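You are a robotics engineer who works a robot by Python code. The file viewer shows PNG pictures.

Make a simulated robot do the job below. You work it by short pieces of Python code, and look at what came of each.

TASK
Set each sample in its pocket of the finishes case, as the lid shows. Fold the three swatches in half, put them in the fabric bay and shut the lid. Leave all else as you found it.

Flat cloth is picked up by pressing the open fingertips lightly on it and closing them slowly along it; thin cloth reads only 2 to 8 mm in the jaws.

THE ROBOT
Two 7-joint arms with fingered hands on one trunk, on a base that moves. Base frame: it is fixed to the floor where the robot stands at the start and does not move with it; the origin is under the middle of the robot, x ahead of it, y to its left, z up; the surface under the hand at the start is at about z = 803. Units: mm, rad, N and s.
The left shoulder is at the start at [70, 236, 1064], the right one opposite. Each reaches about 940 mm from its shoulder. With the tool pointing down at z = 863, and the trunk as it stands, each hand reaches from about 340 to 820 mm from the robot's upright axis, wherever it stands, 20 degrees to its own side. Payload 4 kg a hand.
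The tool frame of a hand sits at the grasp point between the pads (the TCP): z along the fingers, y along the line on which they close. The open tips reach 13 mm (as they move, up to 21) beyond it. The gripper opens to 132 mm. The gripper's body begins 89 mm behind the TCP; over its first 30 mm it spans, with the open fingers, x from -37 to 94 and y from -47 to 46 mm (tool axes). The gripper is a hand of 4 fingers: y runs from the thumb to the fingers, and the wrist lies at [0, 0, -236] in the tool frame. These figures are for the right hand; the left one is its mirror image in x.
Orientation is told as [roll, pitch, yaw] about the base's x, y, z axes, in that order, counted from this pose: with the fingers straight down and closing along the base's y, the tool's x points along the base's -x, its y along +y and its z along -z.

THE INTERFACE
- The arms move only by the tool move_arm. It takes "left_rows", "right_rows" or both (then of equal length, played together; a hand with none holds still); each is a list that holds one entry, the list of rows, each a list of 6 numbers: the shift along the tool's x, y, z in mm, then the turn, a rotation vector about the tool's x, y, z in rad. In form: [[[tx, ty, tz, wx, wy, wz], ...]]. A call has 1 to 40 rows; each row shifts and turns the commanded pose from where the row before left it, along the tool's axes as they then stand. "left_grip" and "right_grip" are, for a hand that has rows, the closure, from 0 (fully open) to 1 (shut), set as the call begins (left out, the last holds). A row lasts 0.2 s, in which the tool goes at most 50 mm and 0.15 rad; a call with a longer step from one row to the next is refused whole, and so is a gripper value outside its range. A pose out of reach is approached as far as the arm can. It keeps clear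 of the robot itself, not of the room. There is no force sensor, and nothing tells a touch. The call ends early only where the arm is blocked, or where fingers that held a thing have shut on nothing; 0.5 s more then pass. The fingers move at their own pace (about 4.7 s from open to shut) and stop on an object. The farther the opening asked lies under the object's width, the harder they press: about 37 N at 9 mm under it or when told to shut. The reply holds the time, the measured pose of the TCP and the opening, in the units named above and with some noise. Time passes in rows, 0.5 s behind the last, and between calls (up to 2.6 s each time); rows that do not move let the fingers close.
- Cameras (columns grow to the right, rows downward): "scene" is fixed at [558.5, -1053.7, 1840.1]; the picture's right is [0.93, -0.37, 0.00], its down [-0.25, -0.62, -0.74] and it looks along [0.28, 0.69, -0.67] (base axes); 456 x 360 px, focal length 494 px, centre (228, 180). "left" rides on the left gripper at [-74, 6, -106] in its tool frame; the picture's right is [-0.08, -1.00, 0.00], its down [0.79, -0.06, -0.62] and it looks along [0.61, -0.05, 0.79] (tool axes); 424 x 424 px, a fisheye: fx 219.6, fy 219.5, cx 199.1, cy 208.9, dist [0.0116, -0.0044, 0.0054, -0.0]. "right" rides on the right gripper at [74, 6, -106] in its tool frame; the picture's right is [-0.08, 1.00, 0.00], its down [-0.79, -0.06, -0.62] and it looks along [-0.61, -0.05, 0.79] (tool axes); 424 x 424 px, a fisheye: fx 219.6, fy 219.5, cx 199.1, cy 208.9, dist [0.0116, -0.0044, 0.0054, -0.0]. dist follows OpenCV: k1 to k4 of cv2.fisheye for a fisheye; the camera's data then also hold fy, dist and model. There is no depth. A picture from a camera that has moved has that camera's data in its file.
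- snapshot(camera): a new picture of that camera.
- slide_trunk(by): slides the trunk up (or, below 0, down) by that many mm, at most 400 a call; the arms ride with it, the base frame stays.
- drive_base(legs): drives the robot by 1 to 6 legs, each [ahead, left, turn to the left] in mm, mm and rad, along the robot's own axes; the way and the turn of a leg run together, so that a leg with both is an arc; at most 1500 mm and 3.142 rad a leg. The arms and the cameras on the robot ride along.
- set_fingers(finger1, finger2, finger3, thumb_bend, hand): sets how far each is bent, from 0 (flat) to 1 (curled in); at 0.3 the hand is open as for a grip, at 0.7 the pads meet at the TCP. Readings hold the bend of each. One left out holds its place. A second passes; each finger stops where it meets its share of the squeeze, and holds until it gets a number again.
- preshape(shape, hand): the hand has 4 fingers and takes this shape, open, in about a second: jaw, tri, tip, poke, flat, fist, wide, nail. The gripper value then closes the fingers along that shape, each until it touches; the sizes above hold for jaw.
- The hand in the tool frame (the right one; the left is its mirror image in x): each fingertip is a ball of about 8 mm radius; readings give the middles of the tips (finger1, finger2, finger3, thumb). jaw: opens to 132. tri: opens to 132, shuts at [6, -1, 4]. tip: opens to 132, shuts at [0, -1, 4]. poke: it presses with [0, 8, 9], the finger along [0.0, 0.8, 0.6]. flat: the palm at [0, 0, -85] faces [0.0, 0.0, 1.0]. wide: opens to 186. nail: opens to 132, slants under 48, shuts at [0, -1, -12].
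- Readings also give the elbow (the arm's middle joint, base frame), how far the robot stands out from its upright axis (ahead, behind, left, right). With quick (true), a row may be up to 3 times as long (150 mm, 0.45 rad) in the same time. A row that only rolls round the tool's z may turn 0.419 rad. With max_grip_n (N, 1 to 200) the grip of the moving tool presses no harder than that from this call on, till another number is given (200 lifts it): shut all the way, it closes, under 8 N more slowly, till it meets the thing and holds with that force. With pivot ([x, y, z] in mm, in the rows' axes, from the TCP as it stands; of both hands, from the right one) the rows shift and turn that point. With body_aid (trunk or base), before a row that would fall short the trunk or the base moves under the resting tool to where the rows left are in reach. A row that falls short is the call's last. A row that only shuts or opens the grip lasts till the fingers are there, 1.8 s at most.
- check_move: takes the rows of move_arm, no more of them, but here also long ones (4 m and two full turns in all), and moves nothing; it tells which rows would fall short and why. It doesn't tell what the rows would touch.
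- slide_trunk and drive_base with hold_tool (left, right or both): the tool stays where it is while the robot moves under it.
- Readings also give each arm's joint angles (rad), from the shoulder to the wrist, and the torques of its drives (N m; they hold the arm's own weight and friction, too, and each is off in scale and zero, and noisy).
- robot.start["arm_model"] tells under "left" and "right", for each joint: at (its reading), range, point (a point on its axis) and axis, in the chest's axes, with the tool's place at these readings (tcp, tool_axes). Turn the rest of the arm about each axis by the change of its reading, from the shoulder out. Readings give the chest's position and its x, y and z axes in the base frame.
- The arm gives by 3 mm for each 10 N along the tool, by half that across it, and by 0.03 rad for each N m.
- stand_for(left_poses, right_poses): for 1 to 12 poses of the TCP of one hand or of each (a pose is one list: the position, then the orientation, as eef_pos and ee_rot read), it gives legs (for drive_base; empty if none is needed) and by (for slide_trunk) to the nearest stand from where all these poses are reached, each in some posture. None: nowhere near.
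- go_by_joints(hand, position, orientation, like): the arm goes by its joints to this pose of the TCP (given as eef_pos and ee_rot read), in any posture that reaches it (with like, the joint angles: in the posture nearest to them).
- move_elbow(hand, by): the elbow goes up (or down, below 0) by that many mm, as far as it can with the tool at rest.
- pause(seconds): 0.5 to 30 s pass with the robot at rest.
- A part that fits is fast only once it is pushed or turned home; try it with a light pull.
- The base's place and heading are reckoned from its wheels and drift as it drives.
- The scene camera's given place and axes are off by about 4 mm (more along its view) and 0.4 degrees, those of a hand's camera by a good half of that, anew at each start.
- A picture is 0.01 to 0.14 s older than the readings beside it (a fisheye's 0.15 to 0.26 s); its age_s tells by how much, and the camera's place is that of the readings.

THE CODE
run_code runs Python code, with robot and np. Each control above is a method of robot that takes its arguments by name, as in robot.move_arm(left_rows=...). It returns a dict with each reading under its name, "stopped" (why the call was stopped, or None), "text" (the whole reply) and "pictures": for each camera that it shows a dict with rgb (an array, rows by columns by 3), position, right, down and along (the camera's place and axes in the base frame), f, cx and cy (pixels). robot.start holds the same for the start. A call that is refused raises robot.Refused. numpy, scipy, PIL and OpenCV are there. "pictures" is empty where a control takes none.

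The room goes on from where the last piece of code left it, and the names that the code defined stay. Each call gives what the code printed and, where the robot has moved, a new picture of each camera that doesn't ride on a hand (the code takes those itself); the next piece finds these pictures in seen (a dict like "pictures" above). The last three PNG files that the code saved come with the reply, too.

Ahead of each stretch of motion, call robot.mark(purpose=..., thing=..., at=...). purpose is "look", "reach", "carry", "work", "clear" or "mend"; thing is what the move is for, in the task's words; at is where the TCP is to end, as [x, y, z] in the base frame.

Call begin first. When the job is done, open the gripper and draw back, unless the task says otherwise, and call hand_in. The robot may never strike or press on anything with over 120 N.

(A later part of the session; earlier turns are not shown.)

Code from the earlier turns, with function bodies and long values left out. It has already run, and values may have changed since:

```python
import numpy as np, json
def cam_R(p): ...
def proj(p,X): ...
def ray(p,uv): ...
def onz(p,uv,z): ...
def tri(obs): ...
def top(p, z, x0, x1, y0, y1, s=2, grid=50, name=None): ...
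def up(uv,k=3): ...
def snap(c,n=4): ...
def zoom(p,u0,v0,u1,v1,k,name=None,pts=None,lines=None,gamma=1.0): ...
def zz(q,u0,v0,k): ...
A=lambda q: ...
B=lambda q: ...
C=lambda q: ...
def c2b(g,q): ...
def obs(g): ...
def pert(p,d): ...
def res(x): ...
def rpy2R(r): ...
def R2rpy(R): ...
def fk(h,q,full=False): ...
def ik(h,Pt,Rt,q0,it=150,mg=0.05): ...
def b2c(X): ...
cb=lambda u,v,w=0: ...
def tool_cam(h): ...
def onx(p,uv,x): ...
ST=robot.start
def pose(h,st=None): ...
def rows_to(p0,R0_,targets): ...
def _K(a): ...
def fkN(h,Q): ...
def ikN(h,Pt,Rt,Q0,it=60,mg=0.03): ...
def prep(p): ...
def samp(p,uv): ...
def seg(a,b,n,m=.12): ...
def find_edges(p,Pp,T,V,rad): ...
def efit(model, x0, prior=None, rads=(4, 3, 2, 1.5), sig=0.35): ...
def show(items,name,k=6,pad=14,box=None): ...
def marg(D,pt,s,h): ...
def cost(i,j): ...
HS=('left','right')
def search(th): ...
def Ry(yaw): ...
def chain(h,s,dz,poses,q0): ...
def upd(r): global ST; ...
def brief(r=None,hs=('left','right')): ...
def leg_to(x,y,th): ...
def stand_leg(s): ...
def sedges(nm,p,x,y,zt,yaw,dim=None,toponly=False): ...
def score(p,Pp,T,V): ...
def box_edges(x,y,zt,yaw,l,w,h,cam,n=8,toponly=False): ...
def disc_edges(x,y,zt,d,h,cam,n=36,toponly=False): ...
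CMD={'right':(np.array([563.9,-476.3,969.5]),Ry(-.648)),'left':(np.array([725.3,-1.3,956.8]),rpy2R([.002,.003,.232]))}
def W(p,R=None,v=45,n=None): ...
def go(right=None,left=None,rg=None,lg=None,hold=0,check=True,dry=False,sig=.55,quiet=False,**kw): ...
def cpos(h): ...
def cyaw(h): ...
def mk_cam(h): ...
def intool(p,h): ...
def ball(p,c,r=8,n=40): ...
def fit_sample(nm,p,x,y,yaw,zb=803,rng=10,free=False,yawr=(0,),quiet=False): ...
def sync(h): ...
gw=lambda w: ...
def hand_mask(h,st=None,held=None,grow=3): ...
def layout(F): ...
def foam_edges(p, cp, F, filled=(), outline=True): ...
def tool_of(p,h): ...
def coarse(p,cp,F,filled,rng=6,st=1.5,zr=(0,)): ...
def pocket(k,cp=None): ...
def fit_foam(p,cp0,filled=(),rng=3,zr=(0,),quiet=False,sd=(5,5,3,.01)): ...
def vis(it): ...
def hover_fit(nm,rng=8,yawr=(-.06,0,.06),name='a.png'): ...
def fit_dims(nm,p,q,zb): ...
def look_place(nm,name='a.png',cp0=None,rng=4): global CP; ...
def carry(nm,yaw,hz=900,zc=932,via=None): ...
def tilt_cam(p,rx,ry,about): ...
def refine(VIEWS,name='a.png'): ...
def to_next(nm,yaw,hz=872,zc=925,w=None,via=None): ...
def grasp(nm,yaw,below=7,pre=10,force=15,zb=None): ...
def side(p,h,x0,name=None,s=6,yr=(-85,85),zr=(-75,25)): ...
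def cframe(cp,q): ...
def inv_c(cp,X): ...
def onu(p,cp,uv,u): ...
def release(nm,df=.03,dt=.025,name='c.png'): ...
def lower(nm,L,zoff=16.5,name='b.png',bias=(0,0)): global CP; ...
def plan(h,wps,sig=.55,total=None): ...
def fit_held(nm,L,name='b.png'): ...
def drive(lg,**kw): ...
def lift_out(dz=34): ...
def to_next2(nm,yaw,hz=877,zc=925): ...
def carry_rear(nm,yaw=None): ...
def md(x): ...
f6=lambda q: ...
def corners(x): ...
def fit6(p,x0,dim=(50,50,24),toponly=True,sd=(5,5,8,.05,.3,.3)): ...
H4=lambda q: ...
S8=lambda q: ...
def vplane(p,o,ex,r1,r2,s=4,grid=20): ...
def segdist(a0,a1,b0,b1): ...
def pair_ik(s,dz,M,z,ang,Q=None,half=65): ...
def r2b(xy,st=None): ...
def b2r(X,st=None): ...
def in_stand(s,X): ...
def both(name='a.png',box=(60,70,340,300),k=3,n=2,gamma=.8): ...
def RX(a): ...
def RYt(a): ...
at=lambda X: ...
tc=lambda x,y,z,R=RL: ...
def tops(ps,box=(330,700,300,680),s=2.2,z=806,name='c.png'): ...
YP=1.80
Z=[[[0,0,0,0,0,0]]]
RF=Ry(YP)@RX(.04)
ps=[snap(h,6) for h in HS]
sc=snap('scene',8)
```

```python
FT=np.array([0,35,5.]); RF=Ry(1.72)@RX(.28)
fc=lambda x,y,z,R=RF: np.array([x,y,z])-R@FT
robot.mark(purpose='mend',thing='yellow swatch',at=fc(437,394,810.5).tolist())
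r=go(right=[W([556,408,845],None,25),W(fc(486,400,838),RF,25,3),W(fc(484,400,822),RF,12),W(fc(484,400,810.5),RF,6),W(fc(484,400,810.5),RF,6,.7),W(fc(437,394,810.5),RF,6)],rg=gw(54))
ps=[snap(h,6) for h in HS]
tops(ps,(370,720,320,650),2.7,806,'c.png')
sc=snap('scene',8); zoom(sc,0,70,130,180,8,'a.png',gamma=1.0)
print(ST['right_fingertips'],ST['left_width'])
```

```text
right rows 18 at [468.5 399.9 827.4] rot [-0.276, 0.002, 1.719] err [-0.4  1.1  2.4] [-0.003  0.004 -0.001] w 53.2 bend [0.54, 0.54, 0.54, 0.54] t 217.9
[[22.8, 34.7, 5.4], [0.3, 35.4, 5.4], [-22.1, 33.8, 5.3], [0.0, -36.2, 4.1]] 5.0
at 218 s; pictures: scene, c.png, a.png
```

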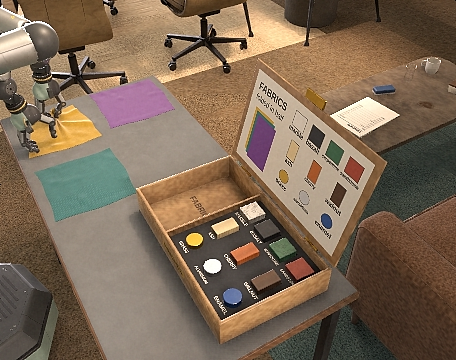

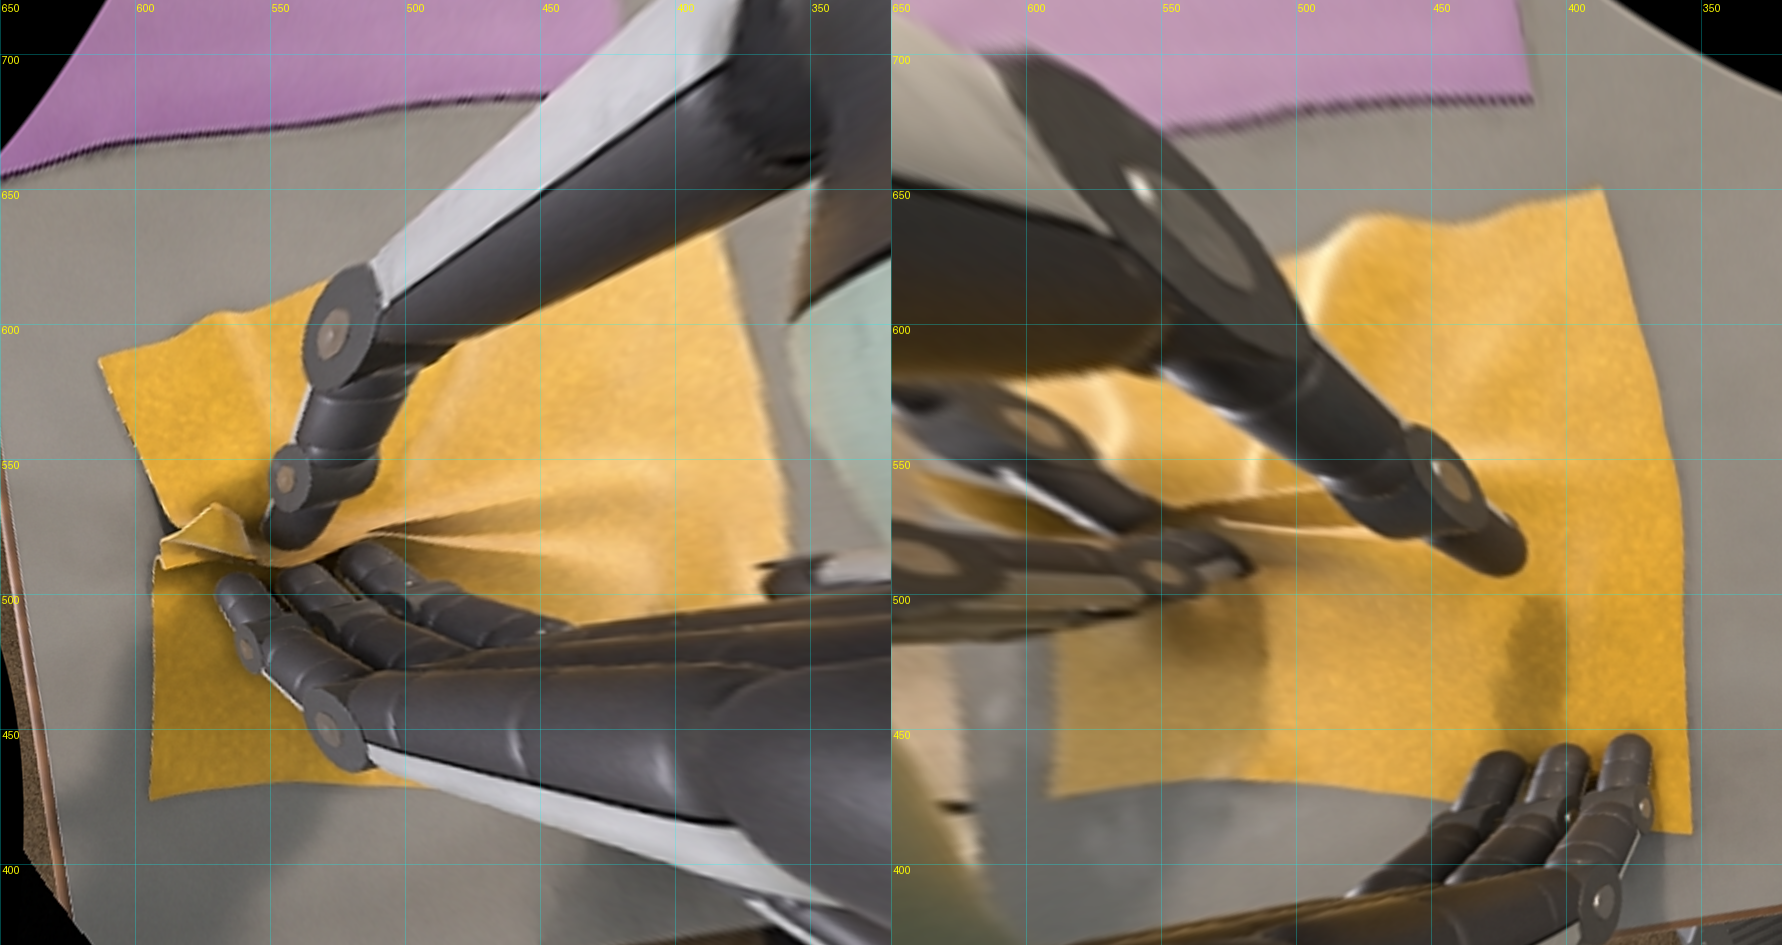

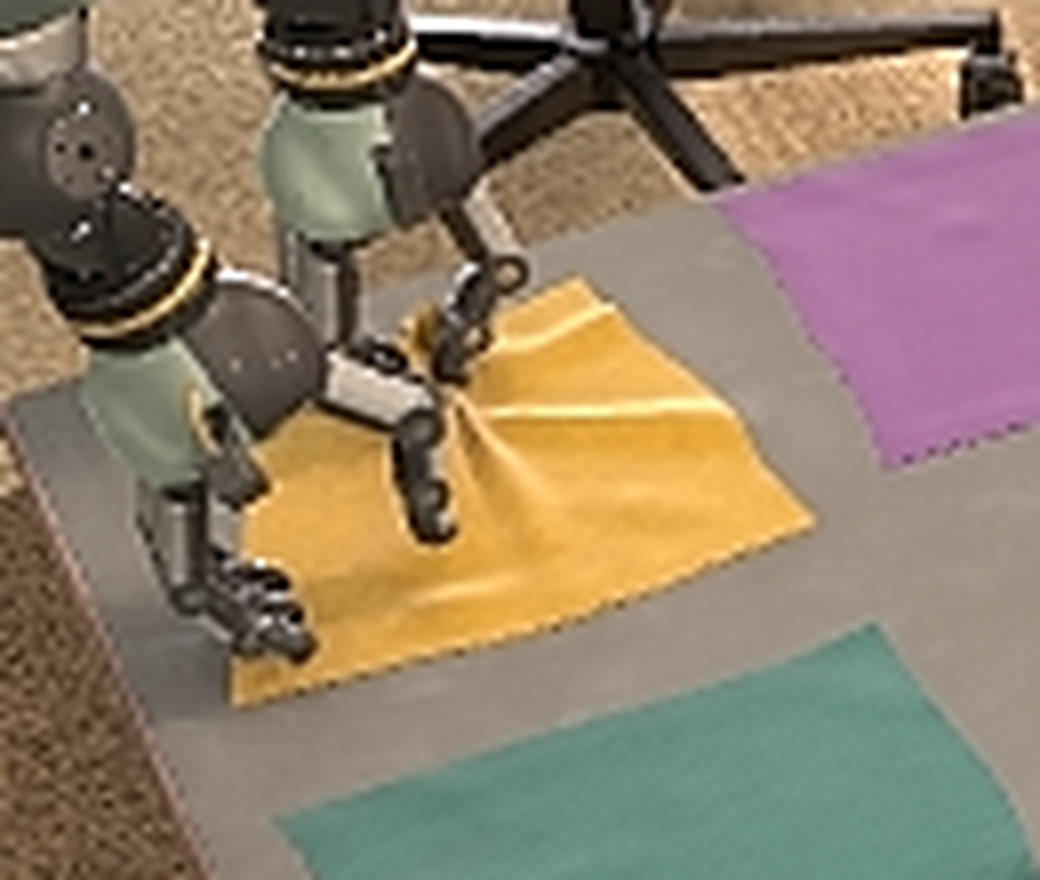

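```python
RG=Ry(1.67)@RX(-.038)
robot.mark(purpose='reach',thing='yellow swatch',at=[517,396,816])
r=go(right=[W(CMD['right'][0]+[0,0,22],None,20),W([517,396,846],RG,25,3)])
r=upd(robot.set_fingers(finger1=.7,finger2=.7,finger3=.7,hand='right'))
print(ST['right_eef_pos'],ST['right_ee_rot'],ST['right_bend'],ST['right_fingertips'],ST['time_s'])
```

```text
right rows 6 at [515.1 396.6 847.7] rot [0.04, 0.002, 1.671] err [-1.9  0.6  1.7] [-0.002  0.002  0.001] w 54.0 bend [0.54, 0.53, 0.53, 0.54] t 219.6
[515.5, 396.0, 846.9] [0.042, 0.002, 1.671] [0.7, 0.7, 0.7, 0.54] [[22.9, 8.3, 5.0], [0.3, 8.5, 5.2], [-22.6, 7.8, 4.7], [0.0, -36.2, 4.1]] 221.2
at 221 s; pictures: scene
```

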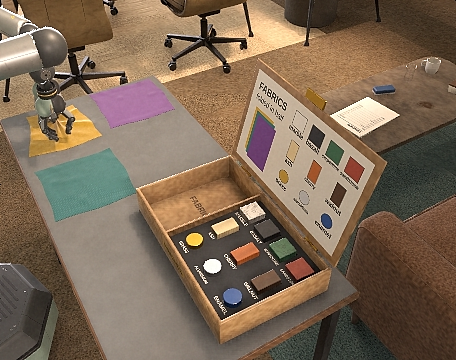

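```python
pR=snap('right',8)
top(pR,806,390,680,330,560,4.5,name='a.png')
zoom(pR,40,80,380,330,4,'b.png',gamma=1.0)
```

```text
at 221 s; pictures: a.png, b.png
```

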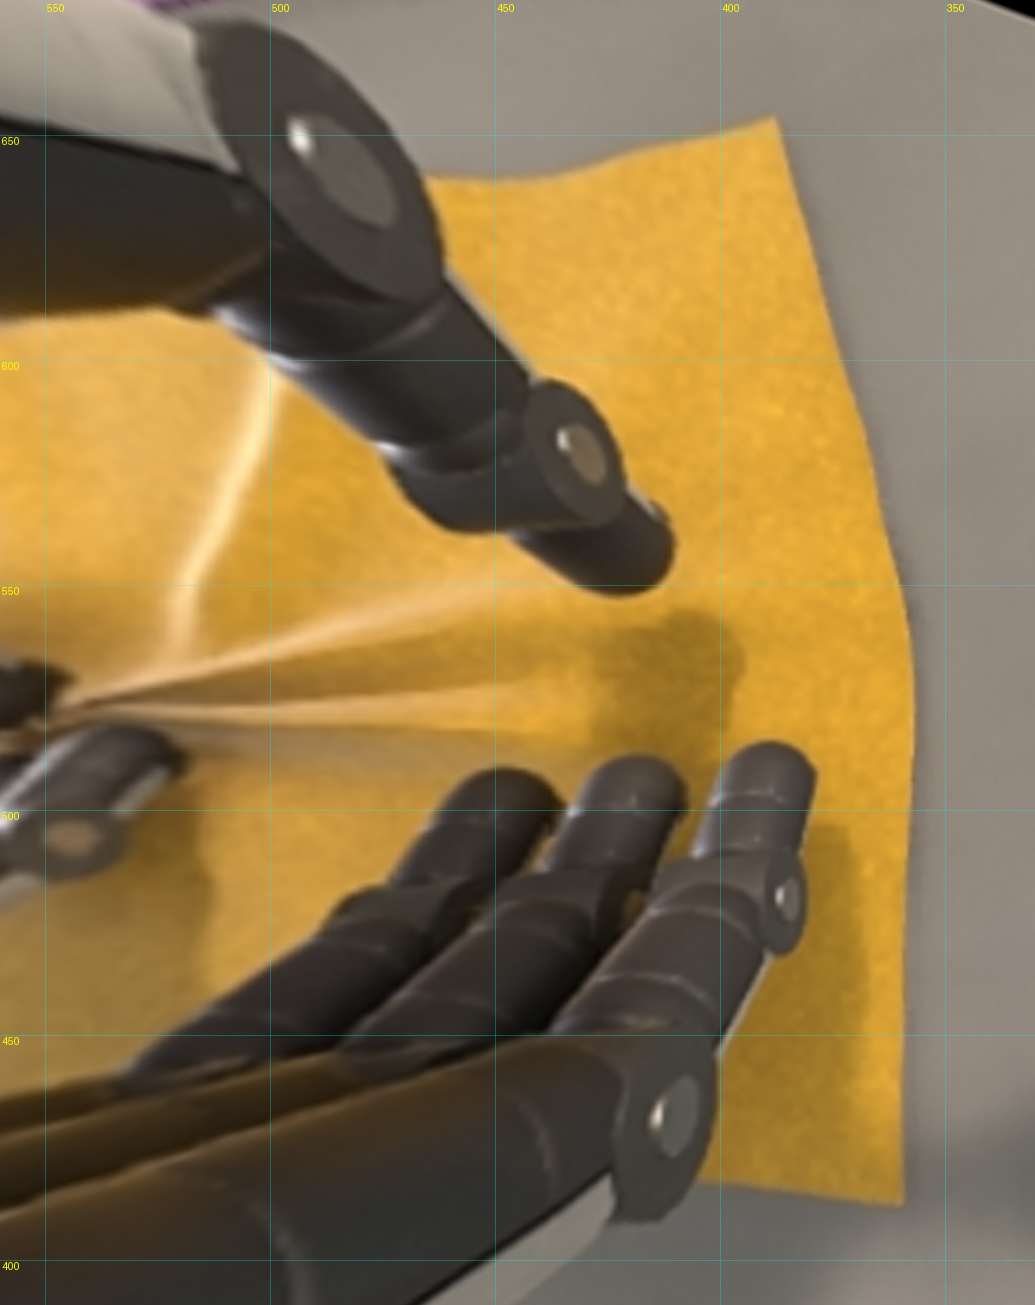

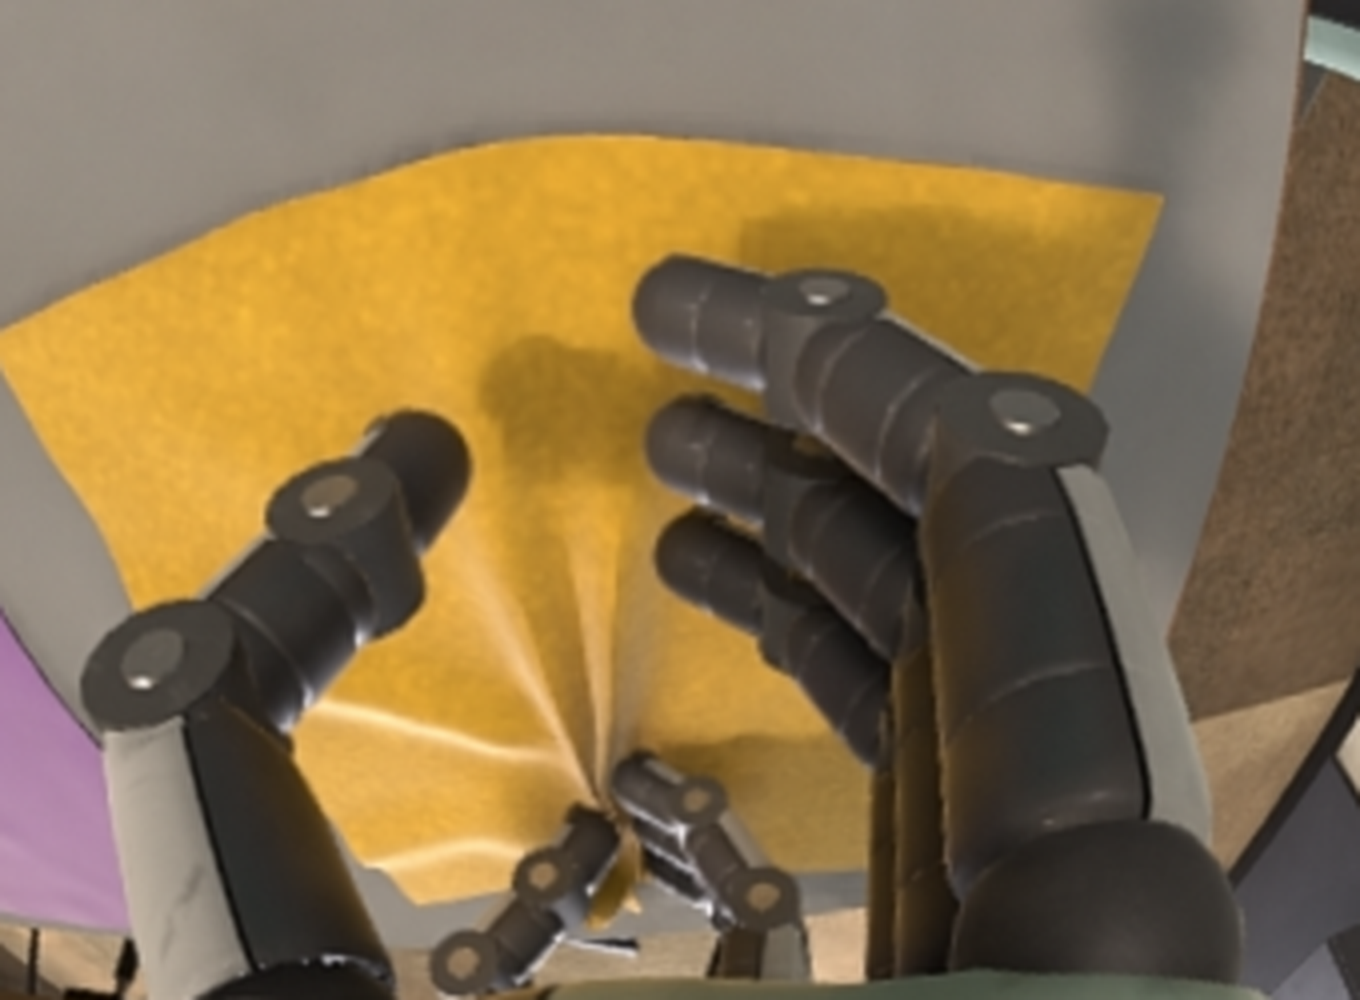

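```python
r=go(right=[W([520.5,397,826],None,15),W([520.5,397,815.8],None,6)])
r=upd(robot.set_fingers(thumb_bend=.74,hand='right'))
print(ST['right_eef_pos'],ST['right_ee_rot'],ST['right_width'],ST['right_bend'],ST['right_fingertips'],ST['time_s'])
```

```text
right rows 5 at [519.5 397.2 818.9] rot [0.037, 0.0, 1.671] err [-1.   0.2  3.1] [ 0.    -0.001  0.001] w 34.6 bend [0.7, 0.7, 0.7, 0.54] t 222.6
[522.6, 397.5, 819.5] [0.03, 0.0, 1.667] 21.2 [0.7, 0.7, 0.7, 0.65] [[22.9, 8.3, 5.0], [0.3, 8.5, 5.2], [-22.6, 7.8, 4.7], [0.2, -20.4, 3.7]] 223.5
at 224 s; pictures: scene
```

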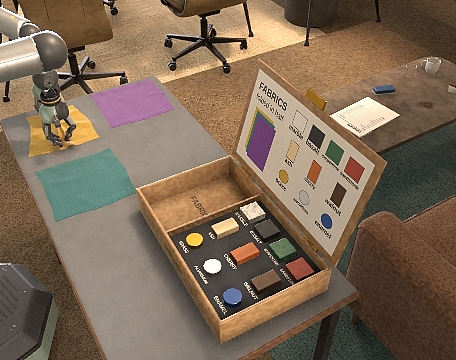

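```python
ps=[snap(h,6) for h in HS]
zoom(ps[1],100,100,300,330,5,'b.png',gamma=.8)
tops(ps,(370,720,320,650),2.7,806,'c.png')
sc=snap('scene',8); zoom(sc,0,70,130,180,8,'a.png',gamma=1.0)
```

```text
at 224 s; pictures: b.png, c.png, a.png
```

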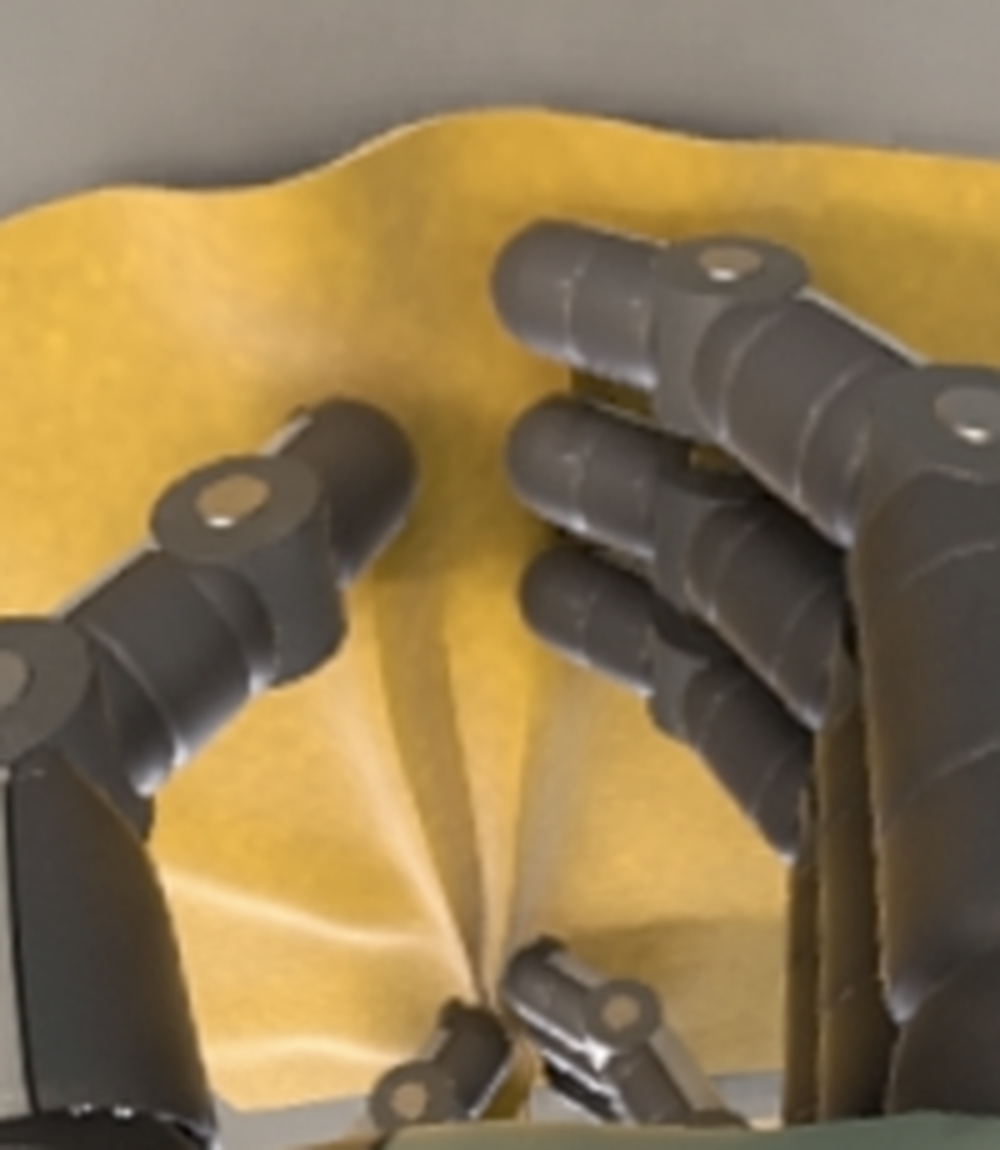

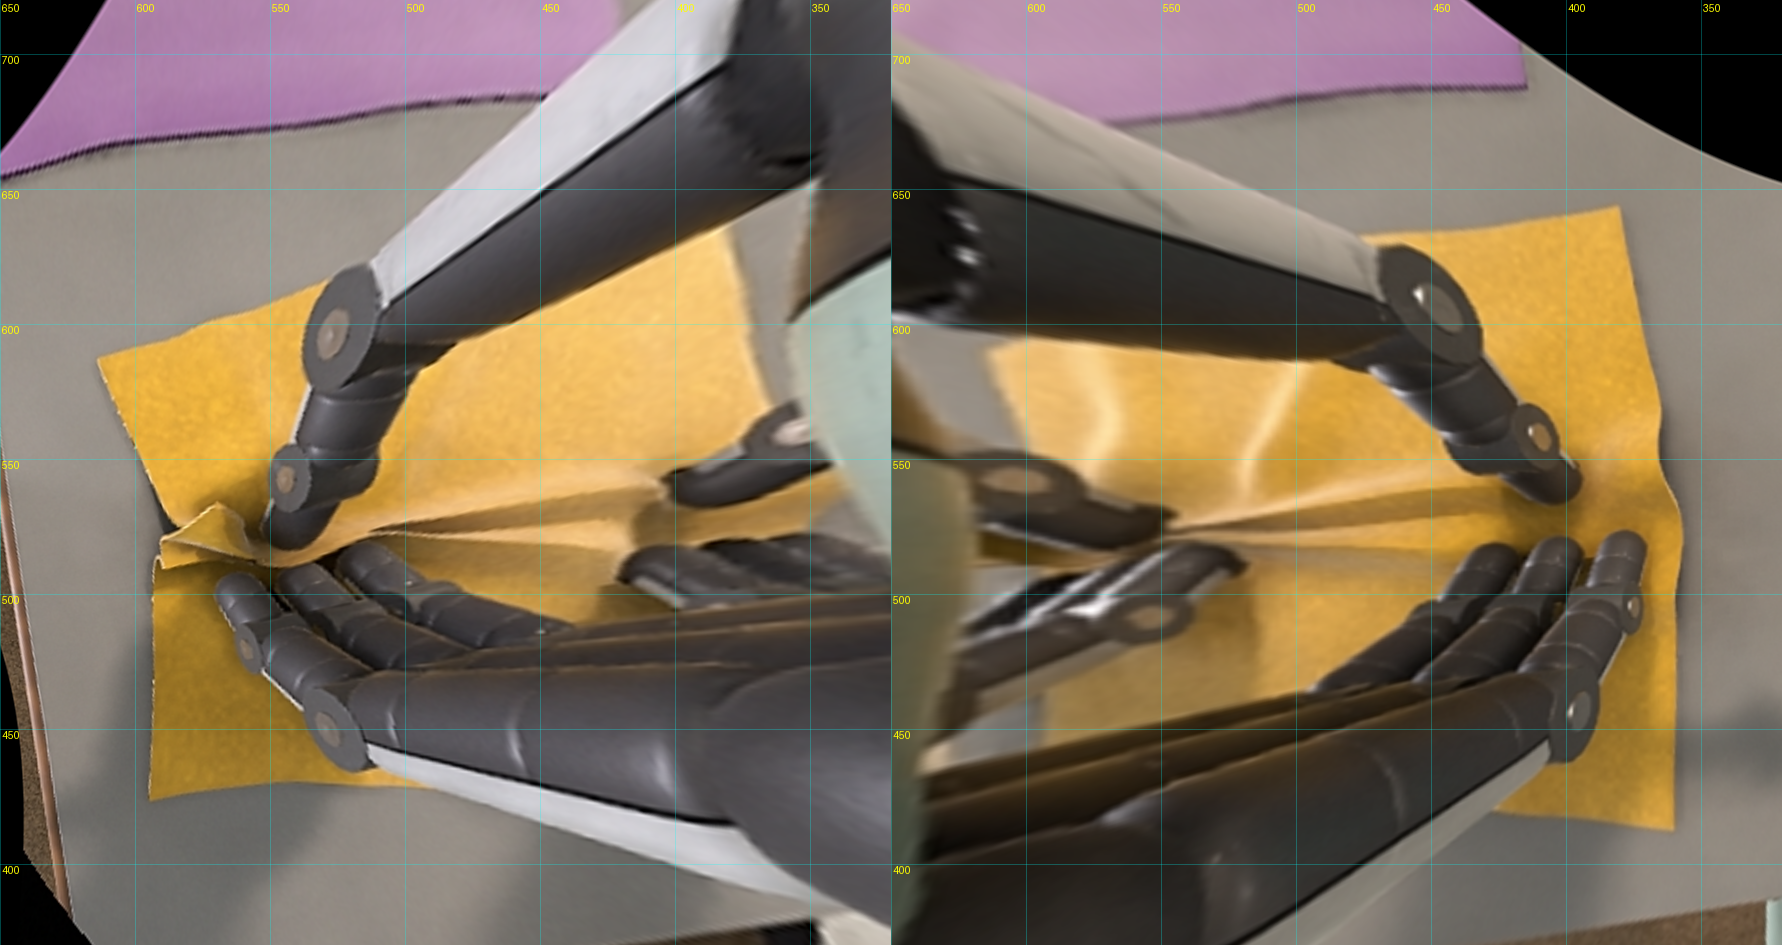

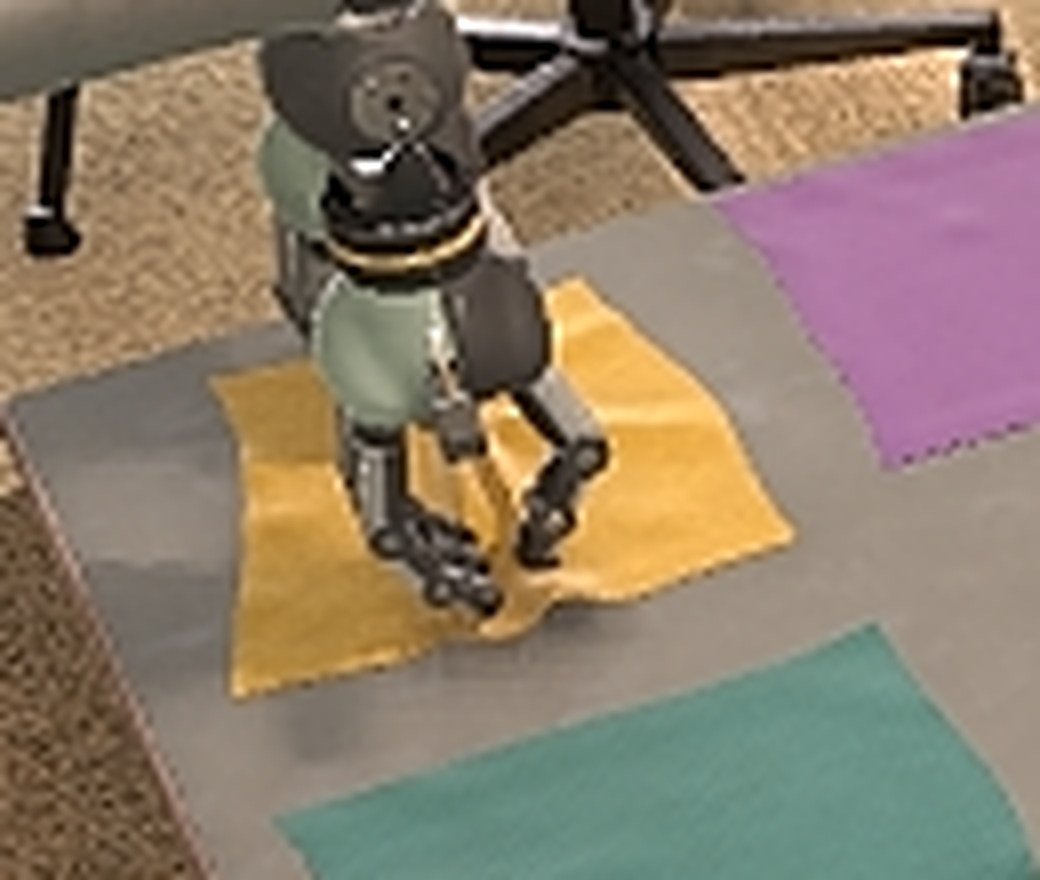

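```python
r=go(right=[W([520.5,397,817.8],None,.7)],hold=3)
print(ST['right_fingertips'])
ps=[snap(h,2) for h in HS]
zoom(ps[1],100,100,300,330,5,'b.png',gamma=.8)
tops(ps,(370,720,320,650),2.7,806,'c.png')
```

```text
right rows 8 at [520.1 397.8 819.9] rot [0.038, 0.0, 1.669] err [-0.4  0.8  2.1] [ 0.     0.    -0.001] w 12.4 bend [0.7, 0.69, 0.7, 0.7] t 225.7
[[22.9, 8.3, 5.0], [0.1, 10.2, 5.6], [-22.6, 7.8, 4.7], [0.3, -6.6, 3.2]]
at 226 s; pictures: scene, b.png, c.png
```

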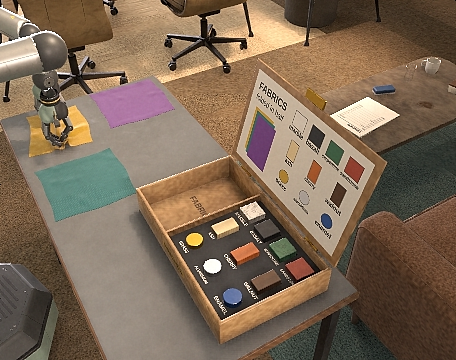

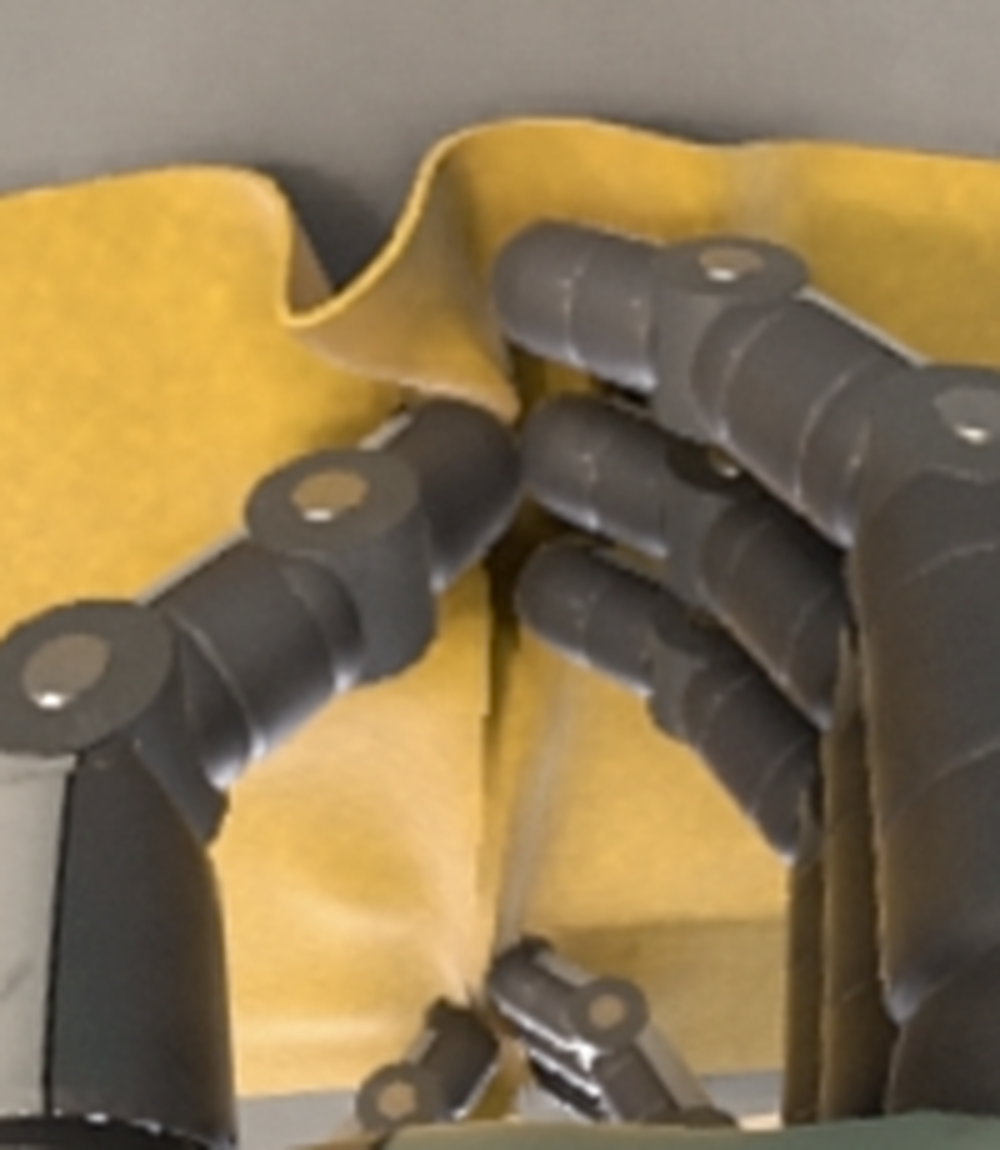

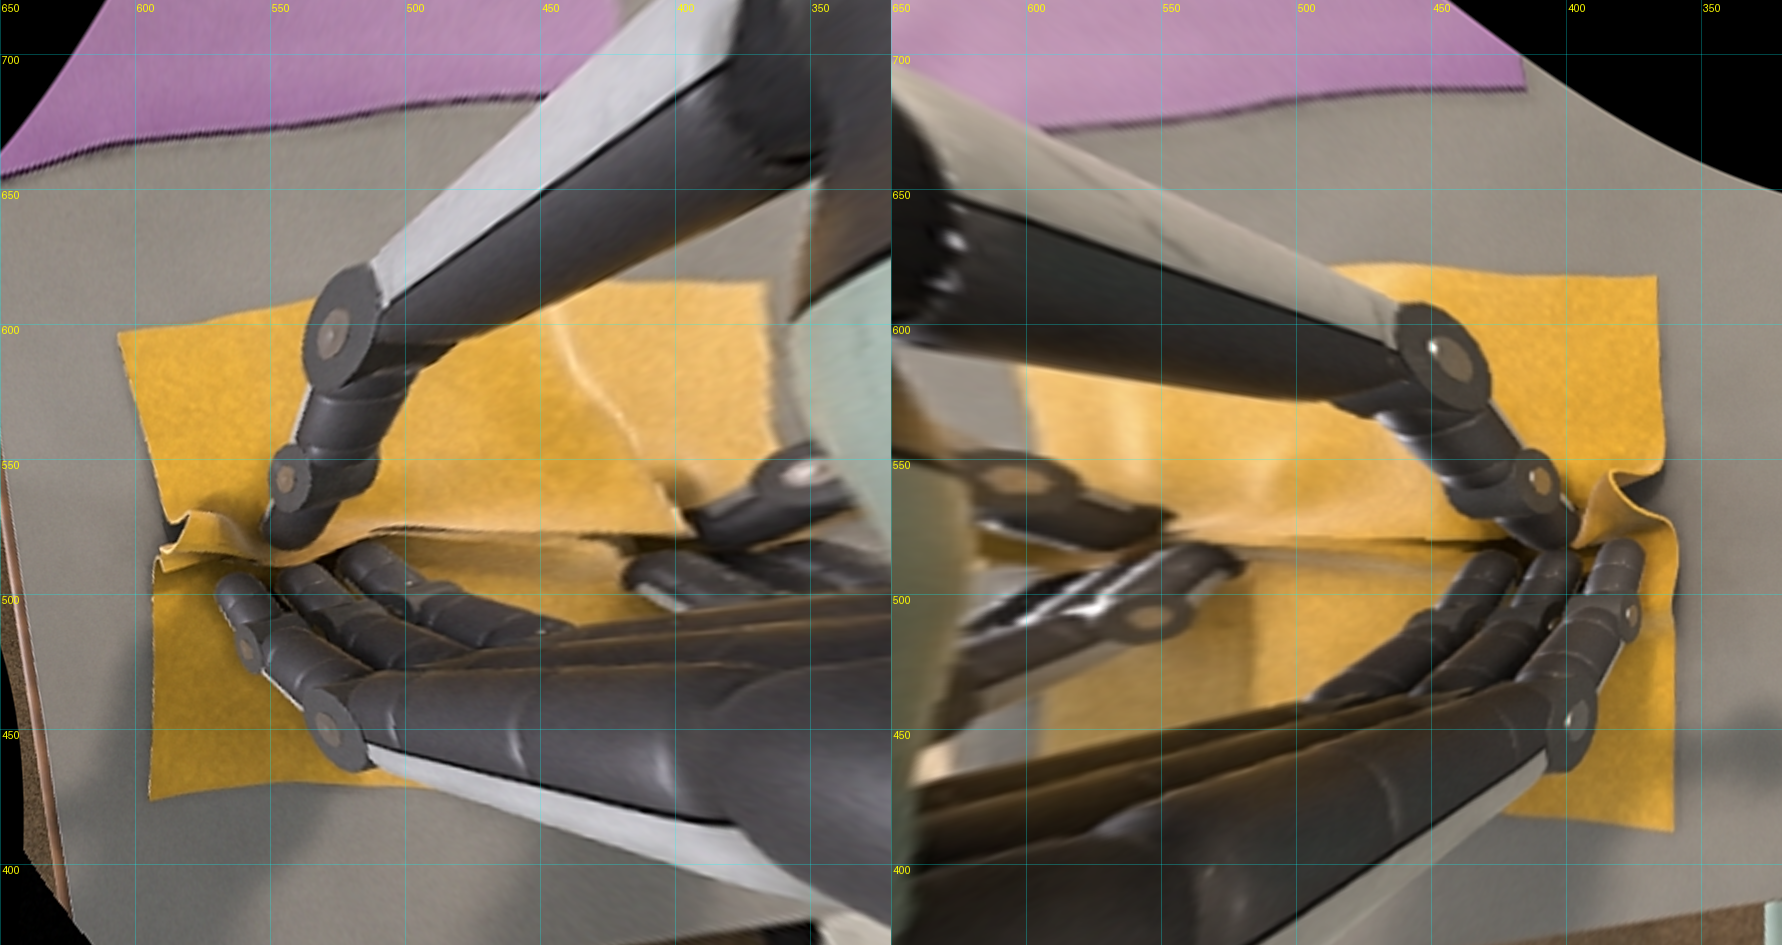

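```python
RF=Ry(1.66)@RX(.30)
robot.mark(purpose='mend',thing='yellow swatch',at=fc(415,552,810.5,RF).tolist())
def stroke(h,a,b,z):
    p=CMD[h][0]
    return [W(p+[0,0,7],None,10),W(p+[0,0,10],None,10,2.5),W(p+[0,0,32],None,20),W(fc(a[0],a[1],836,RF),RF,25,2.5),W(fc(a[0],a[1],821,RF),RF,14),W(fc(a[0],a[1],z,RF),RF,6),W(fc(a[0],a[1],z,RF),RF,6,.7),W(fc(b[0],b[1],z,RF),RF,6,12)]
r=go(left=stroke('left',(484,558),(412,552),810.6),right=stroke('right',(476,402),(428,398),810.2),lg=gw(54),rg=gw(54))
ps=[snap(h,6) for h in HS]
tops(ps,(340,690,320,650),2.7,806,'c.png')
sc=snap('scene',8); zoom(sc,0,70,130,180,8,'a.png',gamma=1.0)
```

```text
right rows 24 at [461.8 400.9 828.1] rot [-0.295, 0.004, 1.656] err [2.  0.1 2.8] [-0.004  0.005 -0.004] w 53.6 bend [0.54, 0.54, 0.54, 0.53] t 231.1
left rows 24 at [447.  555.7 829.6] rot [-0.3, 0.001, 1.662] err [3.2 0.9 3.9] [-0.001 -0.     0.002] w 54.0 bend [0.54, 0.54, 0.54, 0.54] t 231.1
at 231 s; pictures: scene, c.png, a.png
```

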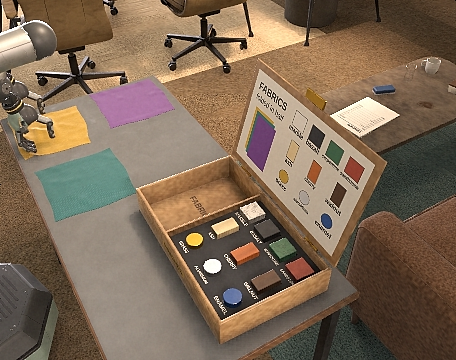

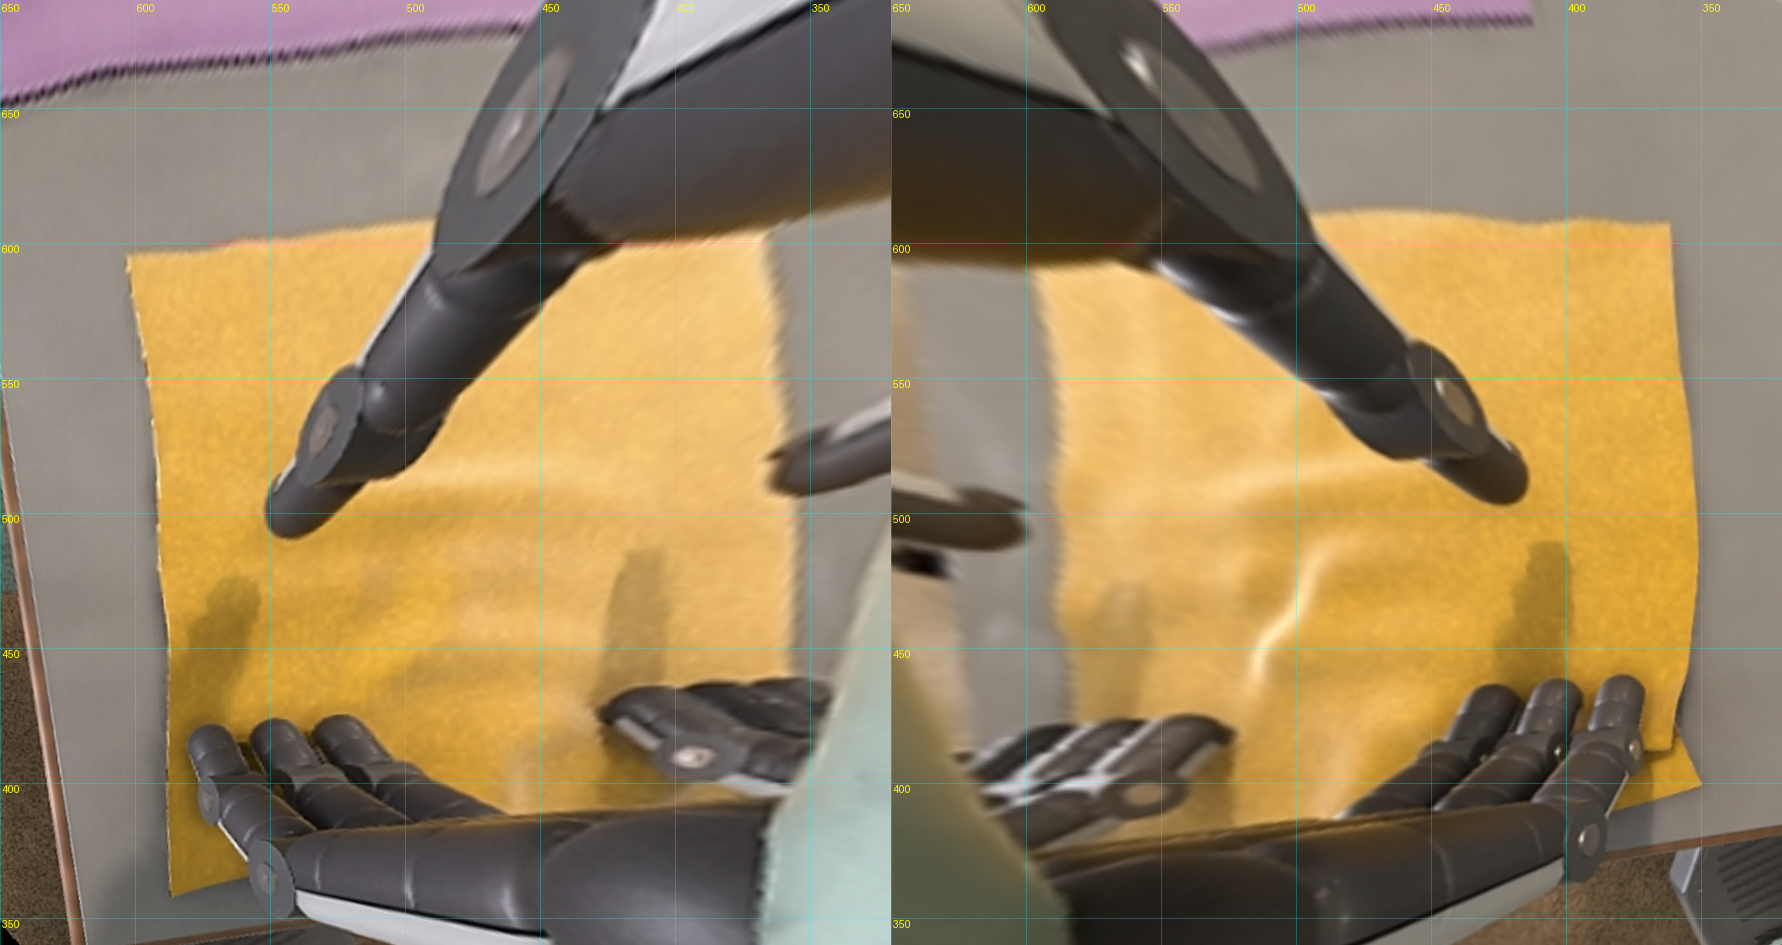

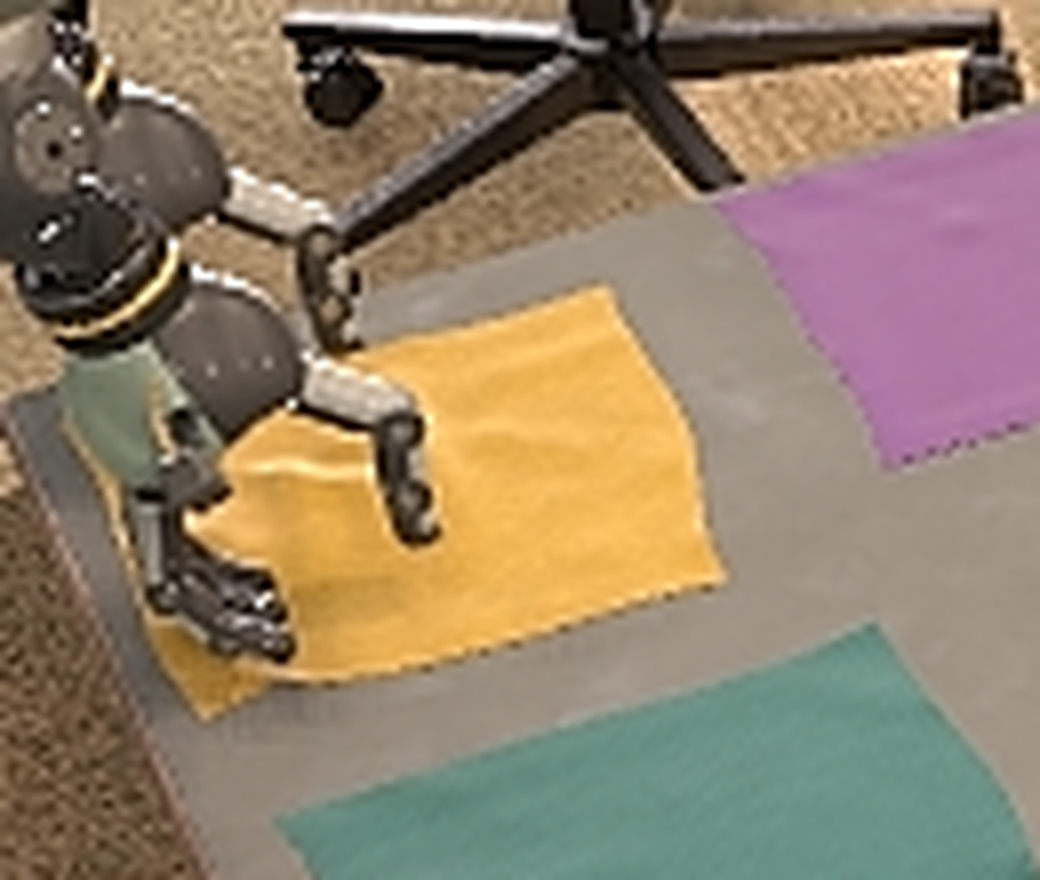

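```python
YP=1.625
RP={'left':Ry(YP)@RX(-.017),'right':Ry(YP)@RX(-.012)}
robot.mark(purpose='reach',thing='yellow swatch',at=[486,392,817])
r=go(right=[W(CMD['right'][0]+[0,0,20],None,20),W([487,392,846],RP['right'],20,3)],
     left=[W(CMD['left'][0]+[0,0,20],None,20),W([481,541,846],RP['left'],20,3)],rg=gw(35),lg=gw(35),hold=1)
print(ST['right_fingertips'],ST['left_fingertips'])
ps=[snap(h,6) for h in HS]
tops(ps,(340,640,330,620),3,806,'c.png')
sc=snap('scene',8); zoom(sc,0,70,130,180,8,'a.png',gamma=1.0)
```

```text
right rows 7 at [486.  391.6 847.2] rot [0.016, 0.0, 1.622] err [-1.  -0.4  1.2] [-0.     0.004 -0.003] w 35.6 bend [0.6, 0.59, 0.59, 0.59] t 233.0
left rows 7 at [480.7 542.2 845.7] rot [0.021, 0.0, 1.621] err [-0.3  1.2 -0.3] [-0.     0.004 -0.004] w 35.6 bend [0.59, 0.6, 0.6, 0.59] t 233.0
[[23.0, 26.0, 4.9], [-0.2, 26.5, 5.1], [-23.1, 25.7, 4.5], [-0.7, -27.5, 3.7]] [[-22.7, 25.1, 5.1], [0.2, 24.7, 4.7], [22.8, 25.9, 4.2], [0.3, -26.9, 2.8]]
at 233 s; pictures: scene, c.png, a.png
```

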